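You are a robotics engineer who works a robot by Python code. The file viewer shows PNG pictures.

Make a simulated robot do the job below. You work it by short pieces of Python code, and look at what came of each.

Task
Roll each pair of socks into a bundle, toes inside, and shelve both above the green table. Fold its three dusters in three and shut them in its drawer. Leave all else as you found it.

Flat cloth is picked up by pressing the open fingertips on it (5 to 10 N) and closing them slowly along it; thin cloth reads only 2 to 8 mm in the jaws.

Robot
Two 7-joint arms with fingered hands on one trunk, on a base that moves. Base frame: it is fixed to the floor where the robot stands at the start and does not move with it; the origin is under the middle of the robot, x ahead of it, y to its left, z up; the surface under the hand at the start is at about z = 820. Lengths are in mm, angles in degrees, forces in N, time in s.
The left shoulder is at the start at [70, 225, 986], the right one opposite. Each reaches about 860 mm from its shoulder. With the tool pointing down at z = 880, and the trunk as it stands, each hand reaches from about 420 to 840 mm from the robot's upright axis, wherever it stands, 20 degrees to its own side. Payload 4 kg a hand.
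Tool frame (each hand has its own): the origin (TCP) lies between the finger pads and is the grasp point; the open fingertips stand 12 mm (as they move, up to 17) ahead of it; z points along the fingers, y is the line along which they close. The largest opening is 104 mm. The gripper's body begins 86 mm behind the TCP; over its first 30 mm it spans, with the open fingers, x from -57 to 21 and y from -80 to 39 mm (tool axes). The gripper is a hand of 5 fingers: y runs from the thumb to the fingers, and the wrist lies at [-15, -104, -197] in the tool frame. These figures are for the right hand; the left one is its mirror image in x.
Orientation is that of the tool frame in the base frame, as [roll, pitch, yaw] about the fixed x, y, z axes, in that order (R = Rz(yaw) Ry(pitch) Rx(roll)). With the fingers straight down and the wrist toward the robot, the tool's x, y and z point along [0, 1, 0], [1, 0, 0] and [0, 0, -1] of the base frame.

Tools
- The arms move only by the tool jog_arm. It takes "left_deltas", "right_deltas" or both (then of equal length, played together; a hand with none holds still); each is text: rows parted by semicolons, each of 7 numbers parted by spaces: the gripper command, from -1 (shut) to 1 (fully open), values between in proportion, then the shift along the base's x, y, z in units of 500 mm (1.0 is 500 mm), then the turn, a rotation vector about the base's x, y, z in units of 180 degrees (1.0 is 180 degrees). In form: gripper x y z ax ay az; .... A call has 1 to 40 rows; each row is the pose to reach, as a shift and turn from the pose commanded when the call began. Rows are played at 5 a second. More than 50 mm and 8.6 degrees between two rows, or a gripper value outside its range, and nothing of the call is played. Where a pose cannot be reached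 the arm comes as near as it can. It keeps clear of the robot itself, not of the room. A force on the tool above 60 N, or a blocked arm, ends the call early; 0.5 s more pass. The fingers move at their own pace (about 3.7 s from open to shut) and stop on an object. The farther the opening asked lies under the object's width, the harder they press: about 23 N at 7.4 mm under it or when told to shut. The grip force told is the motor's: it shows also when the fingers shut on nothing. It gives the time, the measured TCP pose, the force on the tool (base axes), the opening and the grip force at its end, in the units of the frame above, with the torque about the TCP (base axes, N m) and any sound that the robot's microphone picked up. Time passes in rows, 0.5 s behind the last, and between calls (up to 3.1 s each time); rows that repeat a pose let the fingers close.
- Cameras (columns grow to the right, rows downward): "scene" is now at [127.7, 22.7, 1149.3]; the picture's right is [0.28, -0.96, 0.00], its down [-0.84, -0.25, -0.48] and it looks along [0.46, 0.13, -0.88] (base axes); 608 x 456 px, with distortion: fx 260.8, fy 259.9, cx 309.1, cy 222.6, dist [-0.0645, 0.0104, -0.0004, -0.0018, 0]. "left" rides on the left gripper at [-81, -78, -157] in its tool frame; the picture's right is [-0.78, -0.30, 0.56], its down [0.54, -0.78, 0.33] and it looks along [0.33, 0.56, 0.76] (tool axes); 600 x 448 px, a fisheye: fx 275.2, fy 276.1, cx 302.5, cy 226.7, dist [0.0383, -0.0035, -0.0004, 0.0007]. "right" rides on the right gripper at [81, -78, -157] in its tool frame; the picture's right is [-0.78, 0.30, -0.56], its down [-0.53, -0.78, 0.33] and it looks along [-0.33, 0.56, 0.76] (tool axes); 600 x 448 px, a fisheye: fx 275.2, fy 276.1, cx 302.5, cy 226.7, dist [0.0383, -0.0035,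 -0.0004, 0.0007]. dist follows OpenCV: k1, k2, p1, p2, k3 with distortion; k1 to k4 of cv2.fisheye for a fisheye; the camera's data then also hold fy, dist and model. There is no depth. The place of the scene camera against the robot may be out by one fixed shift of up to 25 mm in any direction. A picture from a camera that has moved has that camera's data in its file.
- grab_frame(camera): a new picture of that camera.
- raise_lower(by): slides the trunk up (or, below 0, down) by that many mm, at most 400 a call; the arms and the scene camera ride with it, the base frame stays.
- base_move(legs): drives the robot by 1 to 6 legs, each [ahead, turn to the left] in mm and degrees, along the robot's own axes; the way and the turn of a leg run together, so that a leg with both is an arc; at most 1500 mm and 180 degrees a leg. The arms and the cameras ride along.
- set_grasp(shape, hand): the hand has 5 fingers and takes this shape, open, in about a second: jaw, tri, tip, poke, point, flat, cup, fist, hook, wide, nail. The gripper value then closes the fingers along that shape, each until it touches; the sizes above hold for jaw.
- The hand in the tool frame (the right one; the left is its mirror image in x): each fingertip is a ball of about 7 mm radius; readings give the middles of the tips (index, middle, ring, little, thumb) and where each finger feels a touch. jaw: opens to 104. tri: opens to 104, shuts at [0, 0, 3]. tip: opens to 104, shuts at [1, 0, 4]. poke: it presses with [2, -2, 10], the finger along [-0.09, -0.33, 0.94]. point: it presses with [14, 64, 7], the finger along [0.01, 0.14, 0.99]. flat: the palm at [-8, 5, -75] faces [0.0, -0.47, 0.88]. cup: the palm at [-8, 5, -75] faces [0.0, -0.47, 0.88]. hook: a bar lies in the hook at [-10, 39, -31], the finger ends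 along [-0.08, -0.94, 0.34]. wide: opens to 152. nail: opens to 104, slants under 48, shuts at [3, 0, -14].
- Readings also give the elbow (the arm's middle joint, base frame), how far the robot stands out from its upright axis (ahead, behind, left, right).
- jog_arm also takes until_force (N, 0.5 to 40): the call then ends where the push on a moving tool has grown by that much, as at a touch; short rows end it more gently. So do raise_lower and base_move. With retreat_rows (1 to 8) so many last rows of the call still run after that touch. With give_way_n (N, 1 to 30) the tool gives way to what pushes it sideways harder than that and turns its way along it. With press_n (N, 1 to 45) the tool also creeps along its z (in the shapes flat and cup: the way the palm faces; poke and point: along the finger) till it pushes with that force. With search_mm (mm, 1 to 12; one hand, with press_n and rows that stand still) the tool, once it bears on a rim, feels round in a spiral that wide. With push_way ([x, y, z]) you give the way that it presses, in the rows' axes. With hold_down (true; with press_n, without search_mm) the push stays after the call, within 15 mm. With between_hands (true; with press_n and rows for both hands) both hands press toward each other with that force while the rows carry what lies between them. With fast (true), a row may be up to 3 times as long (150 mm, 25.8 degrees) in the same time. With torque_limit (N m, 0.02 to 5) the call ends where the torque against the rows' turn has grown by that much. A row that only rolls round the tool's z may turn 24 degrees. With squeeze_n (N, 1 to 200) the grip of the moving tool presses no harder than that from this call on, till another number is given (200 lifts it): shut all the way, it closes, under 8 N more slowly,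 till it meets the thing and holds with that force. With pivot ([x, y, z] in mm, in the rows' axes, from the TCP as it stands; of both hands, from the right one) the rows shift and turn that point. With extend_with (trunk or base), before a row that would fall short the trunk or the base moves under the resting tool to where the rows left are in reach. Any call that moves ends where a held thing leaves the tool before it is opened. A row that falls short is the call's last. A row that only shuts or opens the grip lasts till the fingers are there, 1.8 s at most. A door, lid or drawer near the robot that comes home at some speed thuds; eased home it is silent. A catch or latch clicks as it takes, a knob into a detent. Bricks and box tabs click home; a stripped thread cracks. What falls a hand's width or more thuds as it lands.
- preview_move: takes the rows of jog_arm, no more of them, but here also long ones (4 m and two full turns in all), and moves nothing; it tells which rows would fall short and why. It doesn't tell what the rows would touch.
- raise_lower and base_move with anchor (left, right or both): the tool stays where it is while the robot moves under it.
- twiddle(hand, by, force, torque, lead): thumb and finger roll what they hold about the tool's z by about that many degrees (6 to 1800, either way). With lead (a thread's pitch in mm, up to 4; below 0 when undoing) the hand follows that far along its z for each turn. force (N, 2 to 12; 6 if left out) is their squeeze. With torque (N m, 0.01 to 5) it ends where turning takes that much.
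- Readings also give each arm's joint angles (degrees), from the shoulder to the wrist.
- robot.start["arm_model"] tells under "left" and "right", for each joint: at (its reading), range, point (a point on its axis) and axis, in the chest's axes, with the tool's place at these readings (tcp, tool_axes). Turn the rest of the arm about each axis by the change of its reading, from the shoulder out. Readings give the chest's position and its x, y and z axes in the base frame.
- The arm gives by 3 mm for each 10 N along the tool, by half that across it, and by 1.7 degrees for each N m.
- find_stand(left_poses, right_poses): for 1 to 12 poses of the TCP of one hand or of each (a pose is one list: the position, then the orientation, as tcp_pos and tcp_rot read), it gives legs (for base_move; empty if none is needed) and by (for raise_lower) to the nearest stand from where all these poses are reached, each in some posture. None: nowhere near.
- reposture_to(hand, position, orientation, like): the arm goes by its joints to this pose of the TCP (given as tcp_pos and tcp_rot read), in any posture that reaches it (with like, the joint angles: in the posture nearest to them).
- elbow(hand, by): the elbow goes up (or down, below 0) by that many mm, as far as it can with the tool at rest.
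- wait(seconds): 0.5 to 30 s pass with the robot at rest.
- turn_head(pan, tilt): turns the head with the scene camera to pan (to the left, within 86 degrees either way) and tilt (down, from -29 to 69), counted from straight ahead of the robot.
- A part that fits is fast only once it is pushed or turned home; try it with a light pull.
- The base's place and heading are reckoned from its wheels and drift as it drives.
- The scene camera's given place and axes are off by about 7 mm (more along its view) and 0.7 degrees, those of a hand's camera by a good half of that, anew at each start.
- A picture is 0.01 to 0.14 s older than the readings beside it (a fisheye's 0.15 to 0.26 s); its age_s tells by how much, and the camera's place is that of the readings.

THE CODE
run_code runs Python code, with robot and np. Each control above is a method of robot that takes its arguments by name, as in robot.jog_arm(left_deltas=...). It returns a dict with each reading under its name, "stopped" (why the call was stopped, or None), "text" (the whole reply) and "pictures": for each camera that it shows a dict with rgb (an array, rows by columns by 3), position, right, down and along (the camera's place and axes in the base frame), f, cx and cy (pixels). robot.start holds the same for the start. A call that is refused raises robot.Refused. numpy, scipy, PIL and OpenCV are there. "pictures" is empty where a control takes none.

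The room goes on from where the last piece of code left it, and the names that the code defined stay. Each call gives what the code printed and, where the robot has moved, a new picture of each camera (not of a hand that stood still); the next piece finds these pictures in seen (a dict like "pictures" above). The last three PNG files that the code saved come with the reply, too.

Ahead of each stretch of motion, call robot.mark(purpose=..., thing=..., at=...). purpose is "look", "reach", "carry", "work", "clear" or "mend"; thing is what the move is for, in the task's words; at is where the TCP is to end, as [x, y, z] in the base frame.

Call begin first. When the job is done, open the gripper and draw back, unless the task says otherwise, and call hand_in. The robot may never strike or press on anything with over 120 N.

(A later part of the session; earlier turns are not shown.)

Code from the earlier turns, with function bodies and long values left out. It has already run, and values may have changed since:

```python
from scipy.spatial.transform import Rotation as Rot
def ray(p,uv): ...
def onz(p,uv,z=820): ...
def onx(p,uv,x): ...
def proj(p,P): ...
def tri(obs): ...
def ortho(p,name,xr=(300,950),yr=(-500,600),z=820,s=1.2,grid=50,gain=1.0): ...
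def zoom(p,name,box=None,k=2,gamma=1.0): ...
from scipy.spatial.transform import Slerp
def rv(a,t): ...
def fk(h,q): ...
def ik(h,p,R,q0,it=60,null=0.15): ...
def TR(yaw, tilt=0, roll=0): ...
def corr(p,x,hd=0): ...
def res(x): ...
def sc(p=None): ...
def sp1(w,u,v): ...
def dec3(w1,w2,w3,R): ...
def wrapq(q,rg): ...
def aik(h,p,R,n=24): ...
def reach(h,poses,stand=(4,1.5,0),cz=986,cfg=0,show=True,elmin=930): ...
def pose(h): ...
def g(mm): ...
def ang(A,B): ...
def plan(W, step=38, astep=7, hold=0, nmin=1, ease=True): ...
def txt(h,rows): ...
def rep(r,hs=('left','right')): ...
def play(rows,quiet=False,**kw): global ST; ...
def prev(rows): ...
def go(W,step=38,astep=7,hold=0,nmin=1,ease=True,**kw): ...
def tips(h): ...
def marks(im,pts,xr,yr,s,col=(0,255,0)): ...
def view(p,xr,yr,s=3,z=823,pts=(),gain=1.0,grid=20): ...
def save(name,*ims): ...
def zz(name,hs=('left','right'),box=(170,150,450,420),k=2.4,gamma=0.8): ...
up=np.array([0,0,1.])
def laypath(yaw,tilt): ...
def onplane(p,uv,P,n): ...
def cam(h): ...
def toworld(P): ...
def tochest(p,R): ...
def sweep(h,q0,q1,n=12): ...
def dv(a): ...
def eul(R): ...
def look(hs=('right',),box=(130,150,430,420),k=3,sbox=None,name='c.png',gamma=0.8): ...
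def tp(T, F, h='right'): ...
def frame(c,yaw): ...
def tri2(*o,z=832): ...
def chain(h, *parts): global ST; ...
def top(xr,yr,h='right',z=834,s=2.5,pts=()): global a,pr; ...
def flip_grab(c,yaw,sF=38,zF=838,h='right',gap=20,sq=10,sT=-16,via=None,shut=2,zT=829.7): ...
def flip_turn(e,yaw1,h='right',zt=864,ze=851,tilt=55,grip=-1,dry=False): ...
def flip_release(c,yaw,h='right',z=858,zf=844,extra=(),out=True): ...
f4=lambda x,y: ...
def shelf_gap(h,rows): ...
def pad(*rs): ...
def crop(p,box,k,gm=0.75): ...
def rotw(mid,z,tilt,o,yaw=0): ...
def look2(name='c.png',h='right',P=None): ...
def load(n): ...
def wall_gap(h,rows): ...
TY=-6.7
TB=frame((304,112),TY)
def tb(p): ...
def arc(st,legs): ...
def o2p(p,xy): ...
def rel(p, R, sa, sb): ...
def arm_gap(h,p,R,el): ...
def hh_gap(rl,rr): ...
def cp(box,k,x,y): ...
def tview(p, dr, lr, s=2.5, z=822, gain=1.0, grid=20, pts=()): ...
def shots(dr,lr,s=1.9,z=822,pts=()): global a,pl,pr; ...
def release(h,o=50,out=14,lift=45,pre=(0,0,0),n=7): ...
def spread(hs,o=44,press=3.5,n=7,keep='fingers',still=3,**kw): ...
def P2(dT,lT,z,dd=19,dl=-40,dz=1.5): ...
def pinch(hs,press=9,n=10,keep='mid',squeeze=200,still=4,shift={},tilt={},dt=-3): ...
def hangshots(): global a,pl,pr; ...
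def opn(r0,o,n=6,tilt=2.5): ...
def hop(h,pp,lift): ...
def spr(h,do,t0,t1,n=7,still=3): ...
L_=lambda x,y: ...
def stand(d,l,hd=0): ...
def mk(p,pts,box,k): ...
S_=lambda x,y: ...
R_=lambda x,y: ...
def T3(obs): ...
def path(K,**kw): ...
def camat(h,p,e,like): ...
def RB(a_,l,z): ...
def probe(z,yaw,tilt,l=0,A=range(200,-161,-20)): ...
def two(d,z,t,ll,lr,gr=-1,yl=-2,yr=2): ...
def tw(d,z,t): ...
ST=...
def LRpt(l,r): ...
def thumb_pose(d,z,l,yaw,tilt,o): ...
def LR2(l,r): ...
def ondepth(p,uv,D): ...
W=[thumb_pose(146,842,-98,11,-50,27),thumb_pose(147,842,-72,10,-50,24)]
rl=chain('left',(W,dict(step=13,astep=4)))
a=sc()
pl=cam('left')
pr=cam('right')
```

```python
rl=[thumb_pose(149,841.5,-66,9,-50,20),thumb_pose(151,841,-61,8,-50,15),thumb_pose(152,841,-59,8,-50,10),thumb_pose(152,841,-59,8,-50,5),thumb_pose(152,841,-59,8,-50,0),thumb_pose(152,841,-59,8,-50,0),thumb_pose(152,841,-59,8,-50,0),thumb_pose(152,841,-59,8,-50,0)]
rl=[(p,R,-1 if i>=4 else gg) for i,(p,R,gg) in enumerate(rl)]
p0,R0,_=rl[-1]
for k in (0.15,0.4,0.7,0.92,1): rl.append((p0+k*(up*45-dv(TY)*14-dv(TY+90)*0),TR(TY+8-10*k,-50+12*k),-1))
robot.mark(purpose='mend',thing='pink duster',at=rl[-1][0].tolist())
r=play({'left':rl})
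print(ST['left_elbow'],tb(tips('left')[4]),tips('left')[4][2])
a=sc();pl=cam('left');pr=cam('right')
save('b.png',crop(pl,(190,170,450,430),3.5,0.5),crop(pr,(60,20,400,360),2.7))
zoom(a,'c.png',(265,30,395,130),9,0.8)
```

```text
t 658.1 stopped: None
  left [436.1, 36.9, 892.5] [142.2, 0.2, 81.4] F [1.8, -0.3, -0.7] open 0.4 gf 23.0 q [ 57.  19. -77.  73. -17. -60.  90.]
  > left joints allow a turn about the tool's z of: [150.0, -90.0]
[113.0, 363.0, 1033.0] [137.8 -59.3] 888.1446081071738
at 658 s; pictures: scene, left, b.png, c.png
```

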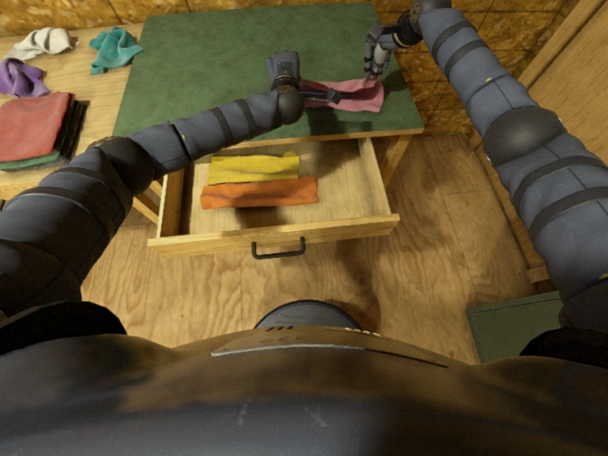

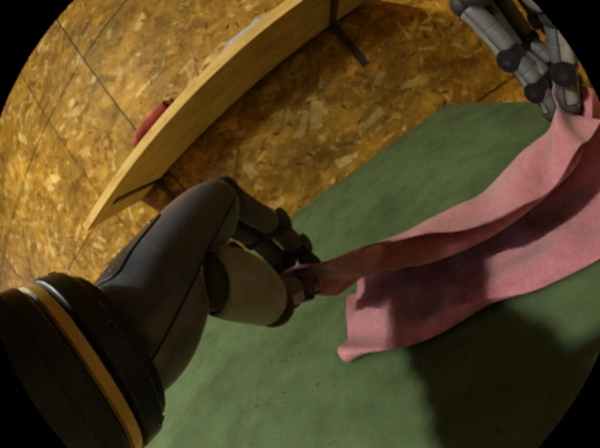

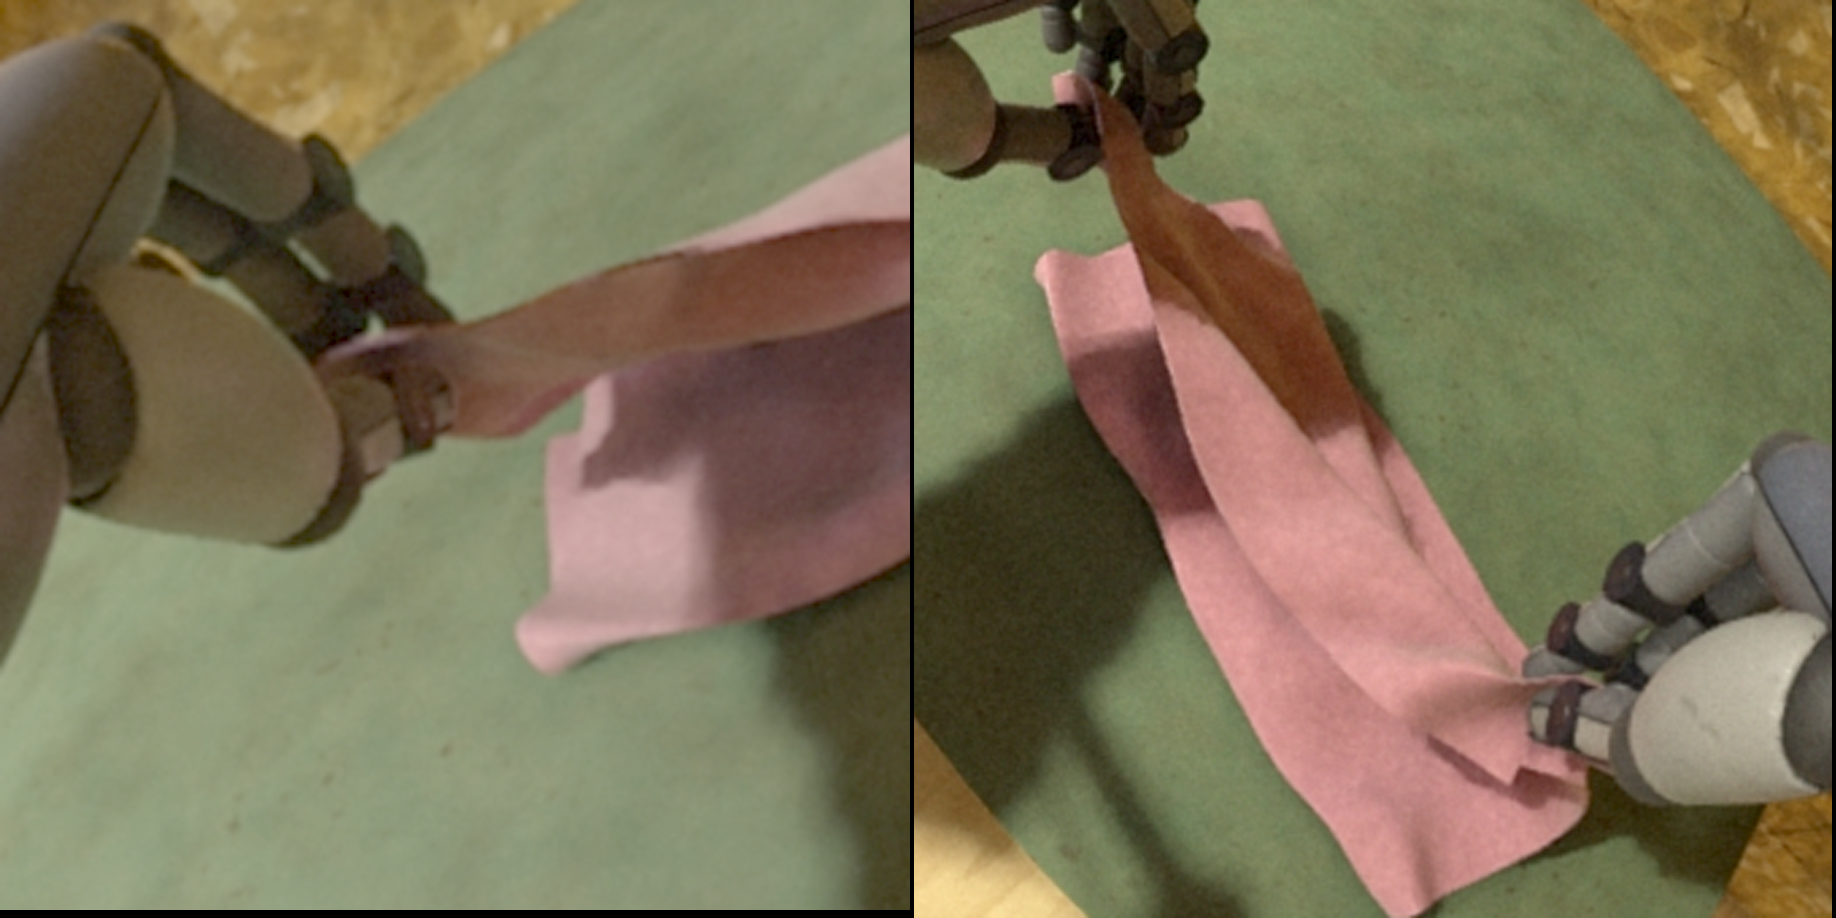

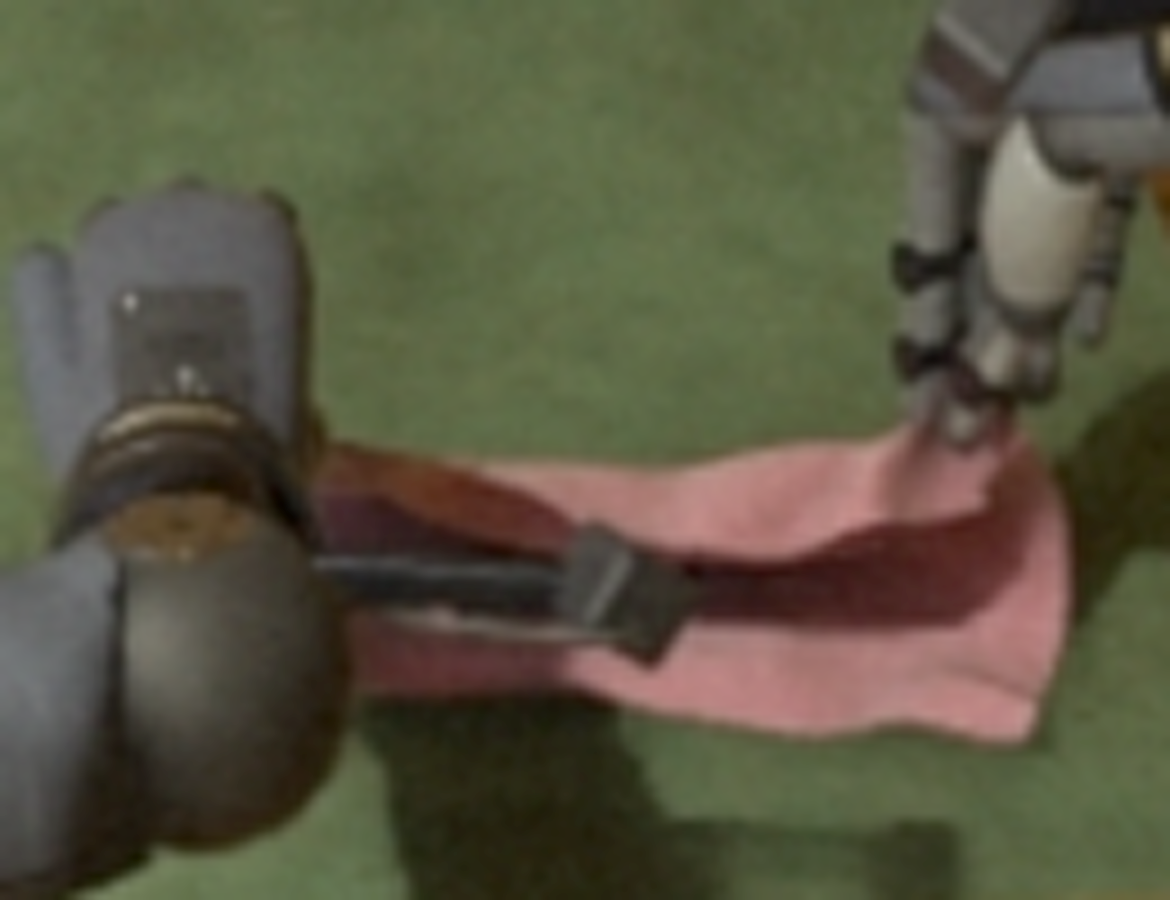

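```python
st0=np.array(ST['robot x, y, heading']);print(st0,tb([*st0[:2],0]))
legs=[[105,9.6]];st1=arc(st0,legs);print(st1,tb([*st1[:2],0]))
K=[two(150,960,-20,-56,-270,yl=-7,yr=16),two(170,1060,-30,-35,-251,yl=-12,yr=12),two(200,1140,-36,-8,-224,yl=-14,yr=8)]
K[0]['left']=(K[0]['left'][0],TR(TY-7,-37),-1);K[0]['right']=(K[0]['right'][0],TR(TY+16,-12),-1)
K[1]['left']=(K[1]['left'][0],TR(TY-12,-36),-1);K[1]['right']=(K[1]['right'][0],TR(TY+12,-28),-1)
rows=path(K,step=26,astep=5)
print(hh_gap(rows['left'],rows['right']),[hh_gap([x],[y]) for x,y in zip(rows['left'],rows['right'])]);prev(rows)
for h in ('left','right'):
    p,R,_=rows[h][-1]
    q,Q=rel(p,R,st1,st0);print(h,tb(q),np.round(eul(Q)))
for d,z,t in ((335,1135,-36),(300,1100,-36),(200,1000,-30),(100,900,-20),(40,840,-10)):
    k=two(d,z,t,5,-211,yl=-10,yr=10)
    for h in k: reach(h,[k[h][:2]],stand=tuple(st1),cz=1200)
    print(hh_gap([k['left']],[k['right']]),shelf_gap('left',[k['left']]),shelf_gap('right',[k['right']]))
k=two(229,836,-1.2,24,-206,yl=-2,yr=2)
for h in k: reach(h,[k[h][:2]],stand=tuple(st1),cz=1200)
```

```text
[-302.   153.9  -16.3] [-606.7  -29.1]
[-199.2  133.    -6.7] [-502.2  -37.9]
65 [77, 76, 74, 73, 71, 70, 70, 69, 68, 66, 65, 65]
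12 rows: every row is in reach
left fingertips at the last pose, as now bent (base frame): [[508.0, 71.0, 1143.0], [511.0, 88.0, 1139.0], [514.0, 107.0, 1141.0], [513.0, 122.0, 1152.0], [500.0, 82.0, 1136.0]]
right fingertips at the last pose, as now bent (base frame): [[484.0, -127.0, 1140.0], [478.0, -147.0, 1137.0], [478.0, -162.0, 1139.0], [472.0, -176.0, 1151.0], [475.0, -133.0, 1135.0]]
left [289.7 117.5] [144.  -0.  79.]
right [325.7 -95.5] [144.   0. 101.]
left [ 637.   78. 1135.] d 592 q [ 96.  12. -97.  52.  39. -33.  64.] margin 35 elbow [ 221.  360. 1234.]
right [ 612. -137. 1135.] d 577 q [ 90.  28. -84.  59.  45. -31.  44.] margin 51 elbow [ 123. -271. 1204.]
58 72 71
left [ 603.   82. 1100.] d 557 q [ 86.  18. -83.  67.  24. -43.  64.] margin 41 elbow [ 219.  394. 1180.]
right [ 577. -133. 1100.] d 542 q [ 86.  34. -84.  72.  33. -34.  57.] margin 57 elbow [ 102. -301. 1184.]
58 109 109
left [ 503.   94. 1000.] d 479 q [ 76.  27. -84.  91.  15. -56.  74.] margin 50 elbow [ 199.  446. 1127.]
right [ 478. -121. 1000.] d 460 q [ 63.  43. -66.  96.  21. -47.  56.] margin 48 elbow [  45. -335. 1091.]
55 231 231
left [404. 105. 900.] d 427 q [ 40.  23. -55. 104.   4. -69.  51.] margin 40 elbow [114. 436. 972.]
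right [ 379. -109.  900.] d 405 q [ 52.  49. -70. 109.  16. -54.  63.] margin 35 elbow [  -2. -357. 1064.]
49 344 343
left [344. 112. 840.] d 415 q [ 34.  23. -55. 107.   6. -74.  50.] margin 37 elbow [ 86. 440. 949.]
right [ 319. -102.  840.] d 390 q [ 49.  50. -73. 112.  19. -58.  64.] margin 32 elbow [ -16. -360. 1055.]
41 410 410
left [534. 109. 836.] d 599 q [ 72.  10. -88.  49.  48. -50.  52.] margin 33 elbow [ 208.  347. 1102.]
right [ 507. -119.  836.] d 584 q [ 71.  23. -86.  56.  51. -47.  45.] margin 46 elbow [ 120. -245. 1101.]
at 658 s; pictures: scene
```

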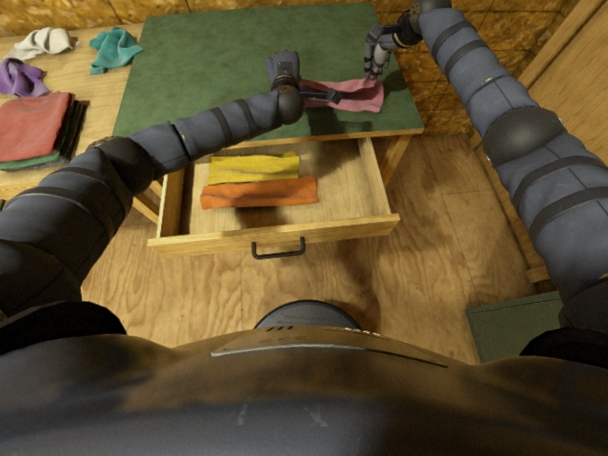

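```python
legs=[[108,5.2]];st1=arc(st0,legs);print(st1,tb([*st1[:2],0]))
tg=two(322,1138,-36,5,-211,yl=-8,yr=8)
pre={h:rel(tg[h][0],tg[h][1],st0,st1) for h in tg}
for h in pre: print(h,tb(pre[h][0]),np.round(eul(pre[h][1])))
W={}
for h in pre:
    p,R=pose(h);S=Slerp([0,1],Rot.from_matrix([R,pre[h][1]]));q=pre[h][0]
    W[h]=[]
    for kz,kx,kr in ((0.3,0.12,0.35),(0.68,0.5,0.78),(1,1,1)):
        x=p+(q-p)*kx;x[2]=p[2]+(q[2]-p[2])*kz;W[h].append((x,S(kr).as_matrix(),-1))
rows=plan(W,step=24,astep=5)
print(hh_gap(rows['left'],rows['right']),[round(np.linalg.norm(x[0]-y[0])) for x,y in zip(rows['left'],rows['right'])]);r=prev(rows)
if 'every row is in reach' in r['text']:
    robot.mark(purpose='mend',thing='pink duster',at=rows['left'][-1][0].tolist())
    r=play(rows);print(hangshots())
```

```text
[-197.1  128.3  -11.1] [-499.6  -42.2]
left [215.7 -56.5] [144.   0.  70.]
right [ 196.2 -271.6] [144.   0.  86.]
46 [212, 212, 212, 212, 213, 213, 213, 214, 214, 215, 215, 216, 216]
13 rows: every row is in reach
left fingertips at the last pose, as now bent (base frame): [[518.0, 21.0, 1141.0], [521.0, 38.0, 1137.0], [523.0, 57.0, 1139.0], [523.0, 72.0, 1150.0], [510.0, 32.0, 1134.0]]
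right fingertips at the last pose, as now bent (base frame): [[475.0, -174.0, 1138.0], [467.0, -194.0, 1135.0], [466.0, -209.0, 1137.0], [459.0, -222.0, 1149.0], [466.0, -180.0, 1133.0]]
t 661.3 stopped: None
  left [512.5, 30.5, 1137.9] [143.6, 0.0, 70.3] F [1.1, 1.1, -1.8] open 0.4 gf 23.1 q [ 84.  21. -72.  67.  24. -49.  56.]
  right [467.1, -180.3, 1138.0] [144.4, 0.0, 86.3] F [0.2, -1.7, -2.7] open 0.0 gf 22.5 q [ 73.  15. -43.  60.  28. -45.  22.]
  > left joints allow a turn about the tool's z of: [30.0, -80.0]
  > right joints allow a turn about the tool's z of: [80.0, -50.0]
(np.int64(200), np.int64(0))
at 663 s; pictures: scene, right, left, c.png, b.png
```

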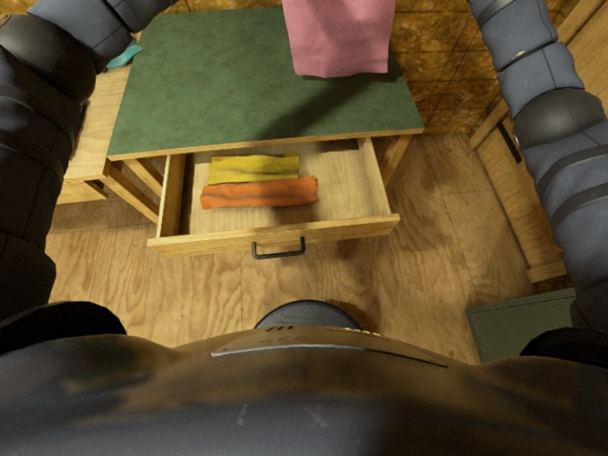

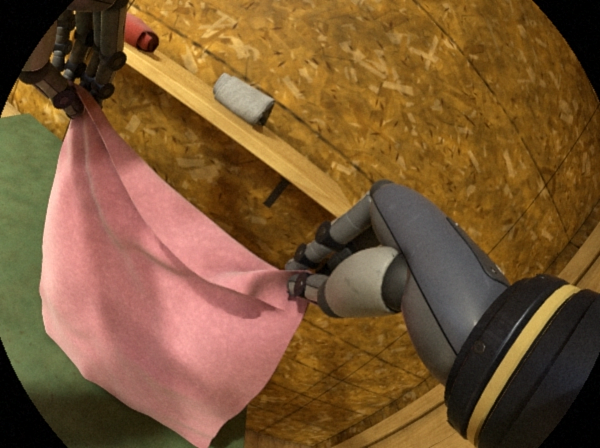

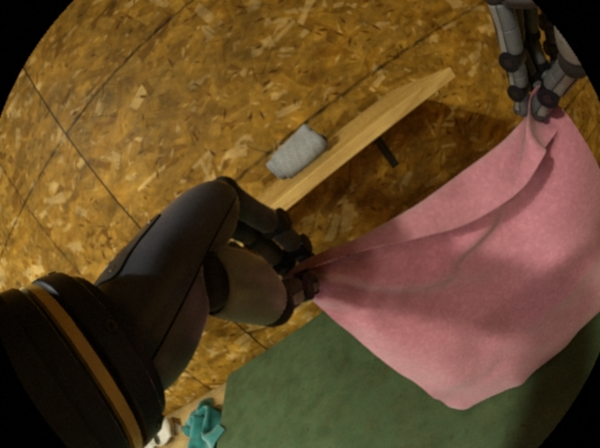

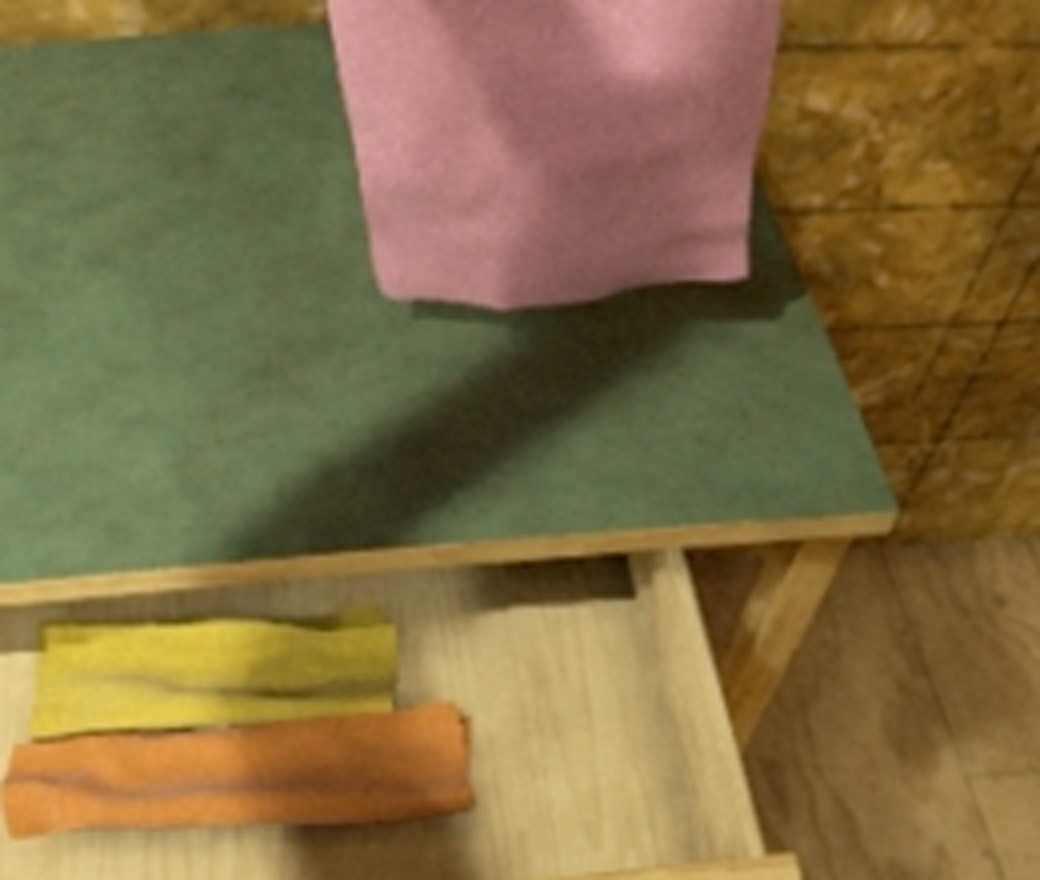

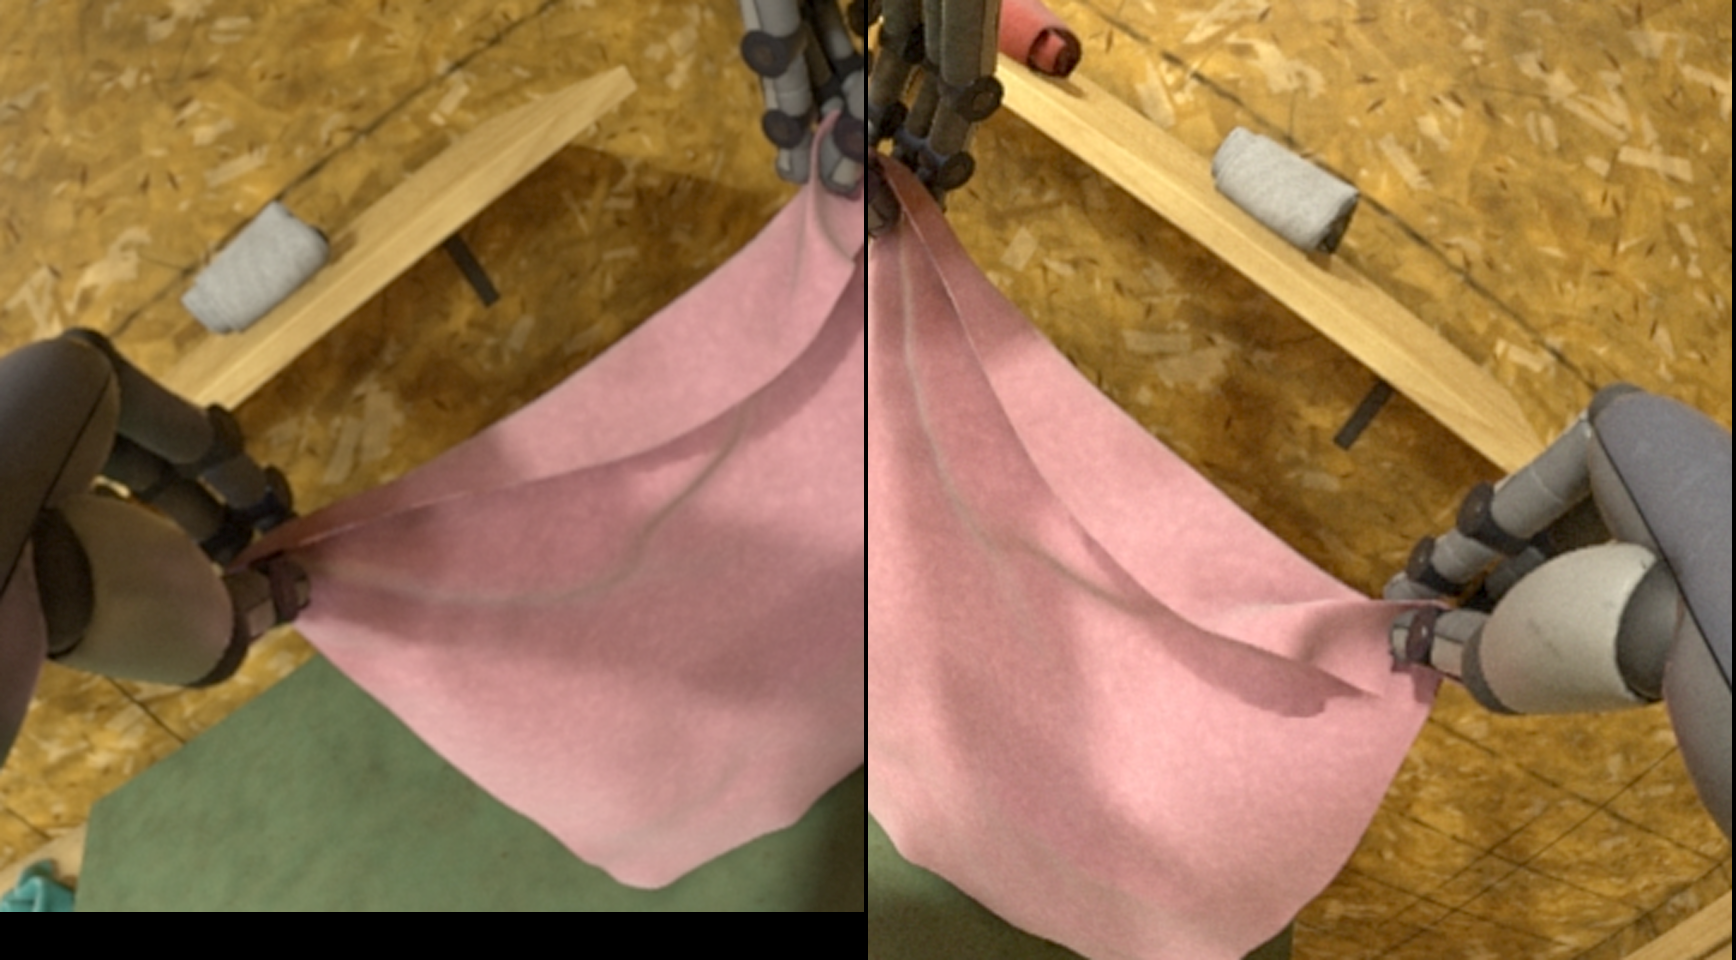

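```python
for xy in [(385,296),(505,309),(640,290),(747,277)]:
    uv=cp((200,0),4,*xy);print(xy,[(D,ondepth(a,uv,D)) for D in (190,205,220,235)])
T3([(a,cp((200,0),4,385,296)),(pr,(47,333))])
T3([(a,cp((200,0),4,505,309)),(pr,(84,377))])
T3([(a,cp((200,0),4,385,296)),(pl,(458,408))])
print(tb(pose('left')[0]),tb(pose('right')[0]))
save('a.png',crop(pr,(20,200,330,448),3,0.8),crop(pl,(380,230,600,448),3,0.8))
```

```text
(385, 296) [(190, (np.float64(-76.2), 869)), (205, (np.float64(-77.1), 858)), (220, (np.float64(-78.1), 847)), (235, (np.float64(-79.0), 836))]
(505, 309) [(190, (np.float64(-162.1), 852)), (205, (np.float64(-164.9), 841)), (220, (np.float64(-167.8), 830)), (235, (np.float64(-170.6), 818))]
(640, 290) [(190, (np.float64(-259.4), 862)), (205, (np.float64(-264.5), 851)), (220, (np.float64(-269.5), 840)), (235, (np.float64(-274.5), 829))]
(747, 277) [(190, (np.float64(-337.1), 869)), (205, (np.float64(-343.8), 858)), (220, (np.float64(-350.6), 847)), (235, (np.float64(-357.4), 836))]
[219.7 -82.2] 844 [4.8, 4.8]
[ 190.8 -161.4] 852 [0.8, 0.8]
[217.8 -78.8] 848 [0.9, 0.9]
[216.6 -56.6] [ 196.1 -271.3]
at 663 s; pictures: a.png
```

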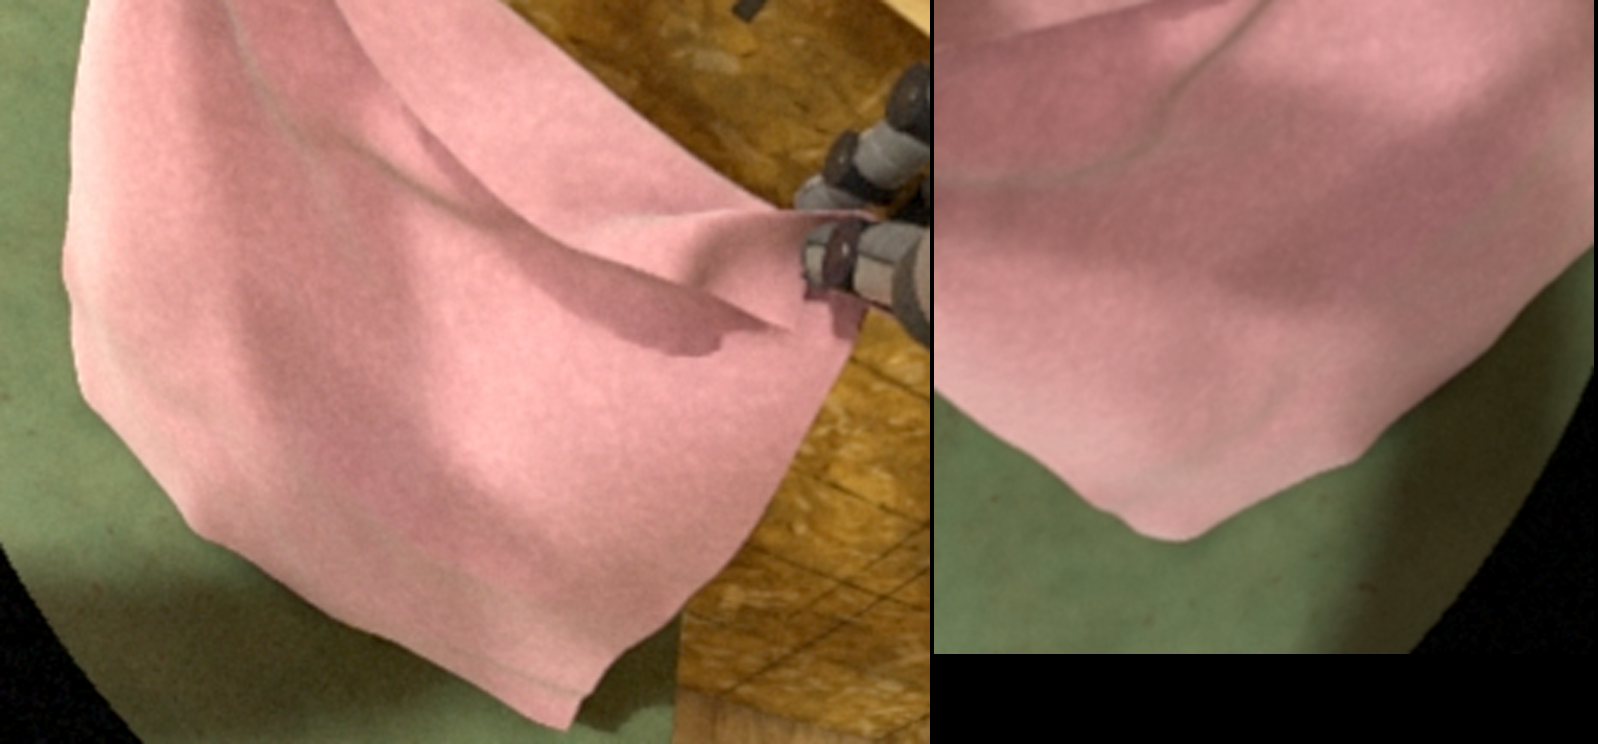

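```python
cR=T3([(a,cp((200,0),4,747,277)),(pr,(209.5,442))])
cL=T3([(a,cp((200,0),4,385,296)),(pl,(458,408))])
print(np.linalg.norm(cR-cL),np.linalg.norm(cR-pose('right')[0]),np.linalg.norm(cL-pose('left')[0]),np.linalg.norm(cR-pose('left')[0]),np.linalg.norm(cL-pose('right')[0]))
```

```text
[ 174.1 -330.7] 880 [0.7, 0.7]
[217.8 -78.8] 848 [0.9, 0.9]
257.655213037808 265.34872941525407 290.6351745997706 378.49113544010544 348.6461113825808
at 663 s; pictures: none, as the robot has not moved
```

```python
legs=[[108,6.3]];st1=arc(st0,legs)
for h in ('left','right'):
    q,Q=rel(*pose(h),st1,st0);print(h,tb(q),shelf_gap(h,[(q,Q,-1)]))
robot.mark(purpose='mend',thing='pink duster',at=rel(*pose('left'),st1,st0)[0].tolist())
ST=robot.base_move(legs=legs);rep(ST)
print(ST['robot x, y, heading'],tb(ST['chest position']),ST['chest position'][2],tb(pose('left')[0]),tb(pose('right')[0]))
print(hangshots())
```

```text
left [321.9  21.8] 87
right [ 325.1 -193.8] 82
t 665.6 stopped: None
  left [629.2, 94.8, 1135.2] [144.0, 0.0, 76.5] F [1.1, 0.1, -2.8] open 0.4 gf 23.1 q [ 84.  21. -72.  67.  24. -49.  56.]
  right [607.5, -120.8, 1134.9] [144.5, -0.1, 92.5] F [0.6, -0.5, -1.1] open 0.0 gf 23.4 q [ 73.  15. -43.  60.  28. -45.  22.]
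[-192.5, 134.9, -9.8] [-496.2  -37.6] 1200.9 [325.   20.9] [ 328.6 -195.8]
(np.int64(200), np.int64(0))
at 668 s; pictures: scene, right, left, c.png, b.png
```

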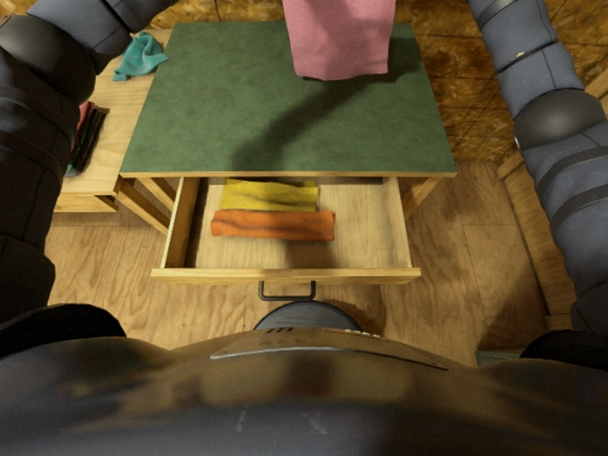

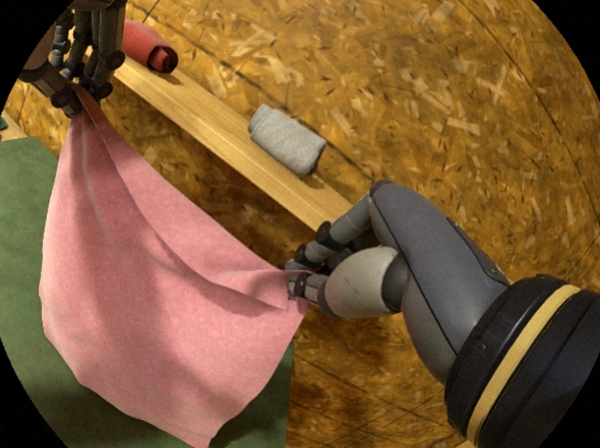

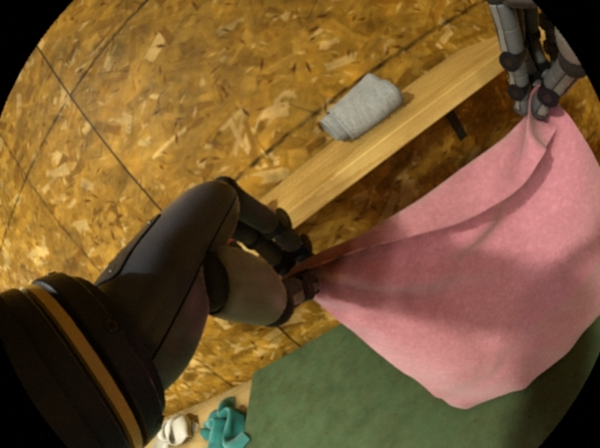

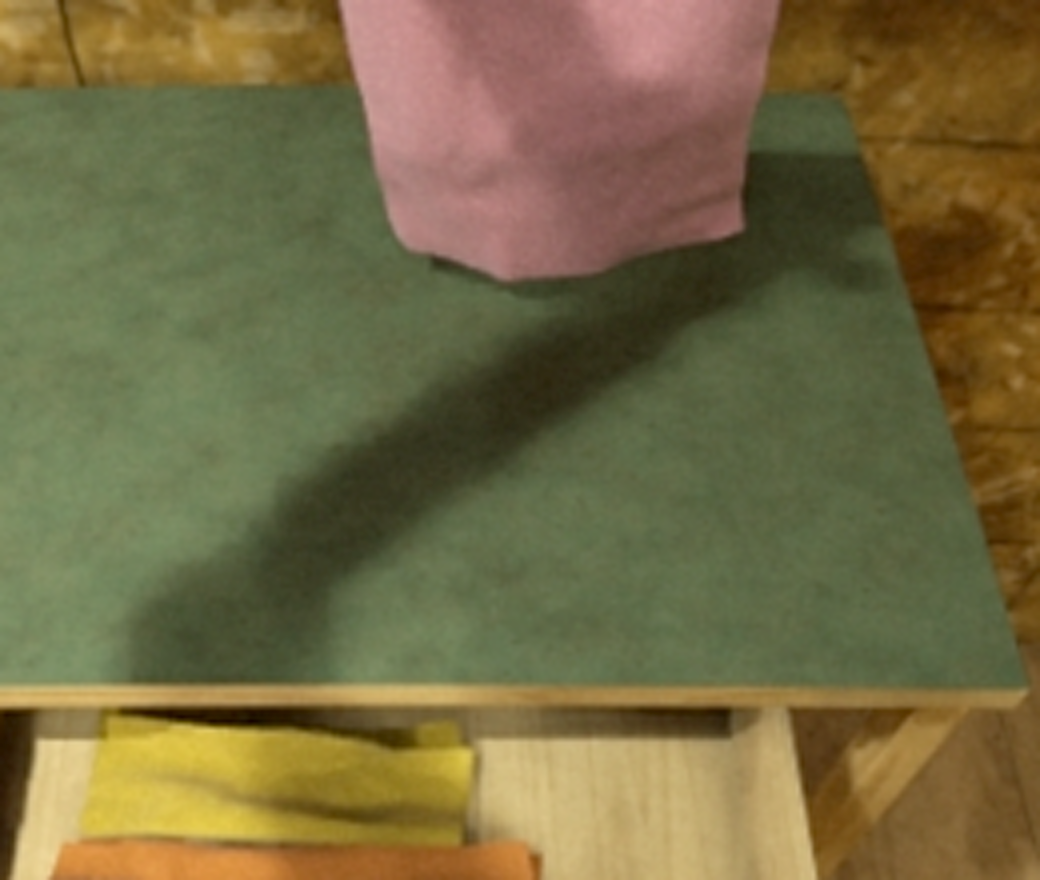

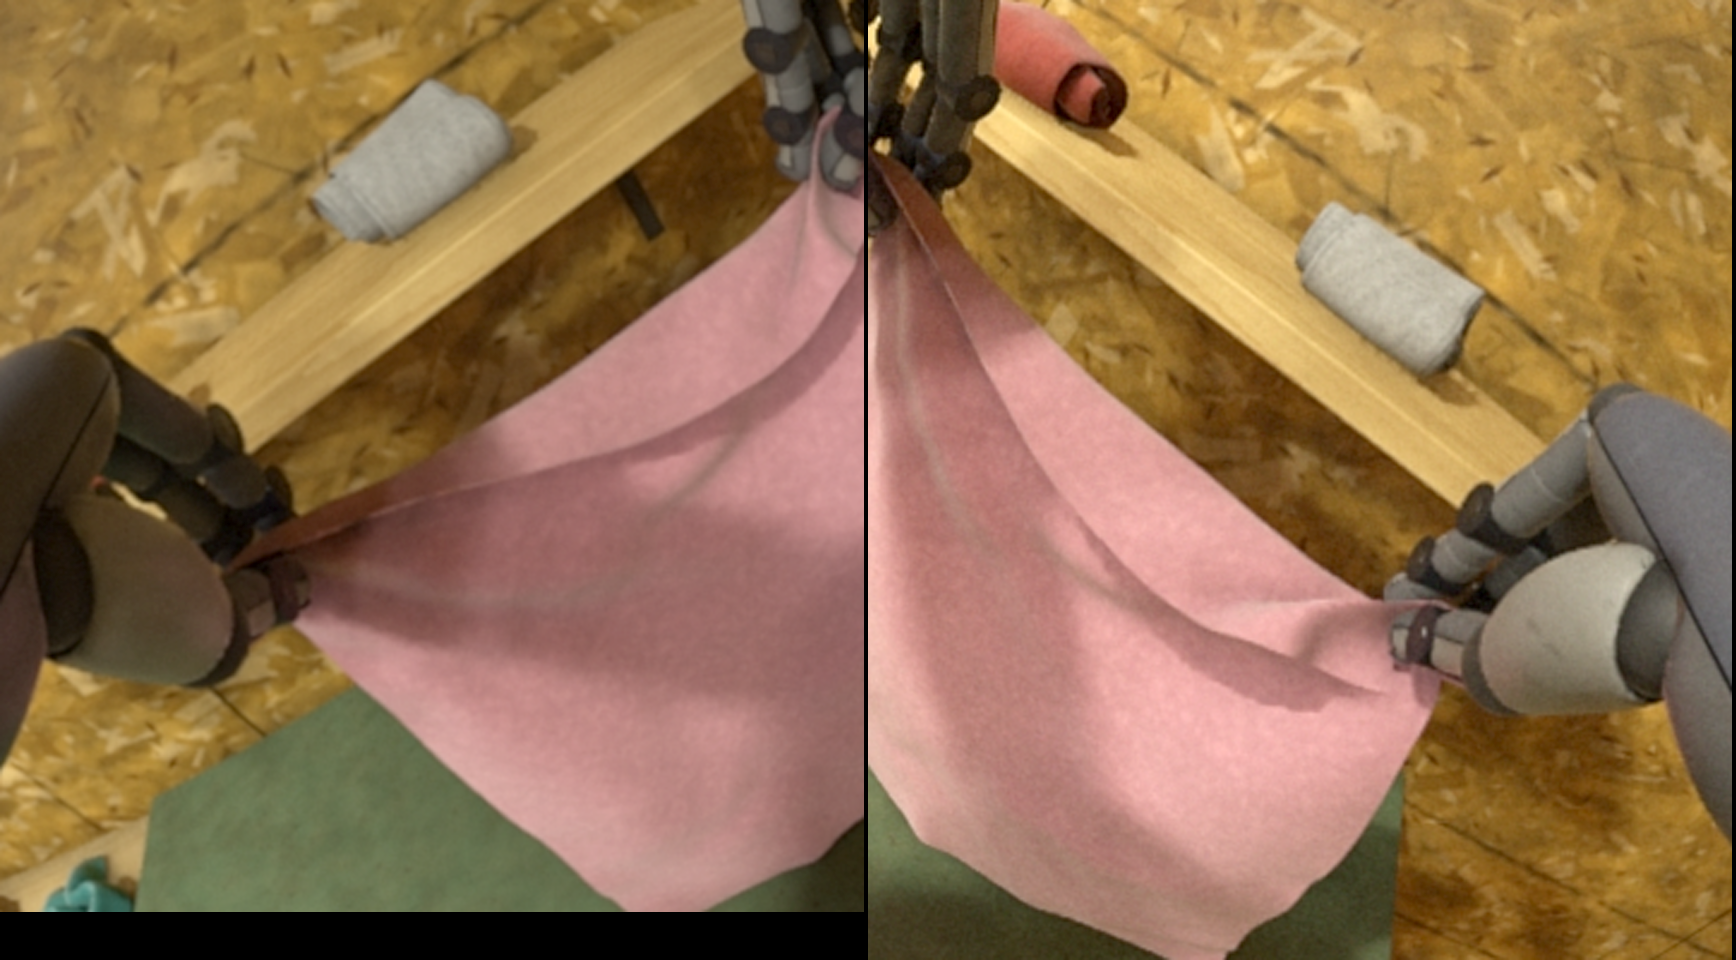

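```python
def kk(dl,zl,tl,dr_,zr,tr_,ll=23,lr=-191):
    return {'left':(TB(dl,zl,ll),TR(TY-7,tl),-1),'right':(TB(dr_,zr,lr),TR(TY+7,tr_),-1)}
K=[kk(333,1124,-36,337,1094,-36),kk(326,1110,-36,330,1080,-36),kk(300,1098,-36,304,1068,-35),kk(262,1075,-35,266,1045,-33),kk(200,1012,-34,204,982,-28),kk(120,931,-33,126,903,-20),kk(62,872,-33,80,860,-14),kk(30,846,-33,57,843,-10),kk(14,837,-33,43,837,-8)]
rows=path(K,step=22,astep=5)
print(hh_gap(rows['left'],rows['right']),shelf_gap('left',rows['left']),shelf_gap('right',rows['right']),[round(np.linalg.norm(x[0]-y[0])) for x,y in zip(rows['left'],rows['right'])]);r=prev(rows)
if 'every row is in reach' in r['text']:
    robot.mark(purpose='mend',thing='pink duster',at=rows['left'][-1][0].tolist())
    r=play(rows);print(ST['left_elbow'],ST['right_elbow'])
    shots((-20,370),(-270,90),s=1.6,z=823)
```

```text
39 76 73 [216, 216, 216, 216, 216, 216, 216, 216, 216, 216, 216, 216, 216, 216, 216, 216, 216, 215, 215, 215, 215, 216, 216, 216]
24 rows: every row is in reach
left fingertips at the last pose, as now bent (base frame): [[325.0, 125.0, 842.0], [326.0, 142.0, 837.0], [326.0, 161.0, 840.0], [325.0, 176.0, 851.0], [316.0, 135.0, 835.0]]
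right fingertips at the last pose, as now bent (base frame): [[328.0, -75.0, 835.0], [321.0, -94.0, 836.0], [322.0, -110.0, 838.0], [322.0, -124.0, 852.0], [318.0, -81.0, 836.0]]
t 675.2 stopped: None
  left [317.3, 134.3, 839.4] [147.0, -0.2, 76.4] F [0.6, 0.7, -0.1] open 0.4 gf 22.9 q [ 40.  39. -86. 117. -28. -75.  91.]
  right [321.8, -82.0, 839.3] [171.8, 0.3, 90.5] F [1.4, -0.4, 0.2] open 0.0 gf 23.1 q [ 29.  33. -47. 110.  14. -70.  43.]
  > left joints allow a turn about the tool's z of: [100.0, -100.0]
  > right joints allow a turn about the tool's z of: [90.0, -220.0]
[117.0, 501.0, 997.0] [-45.0, -291.0, 960.0]
at 675 s; pictures: scene, right, left, a.png, b.png, c.png
```

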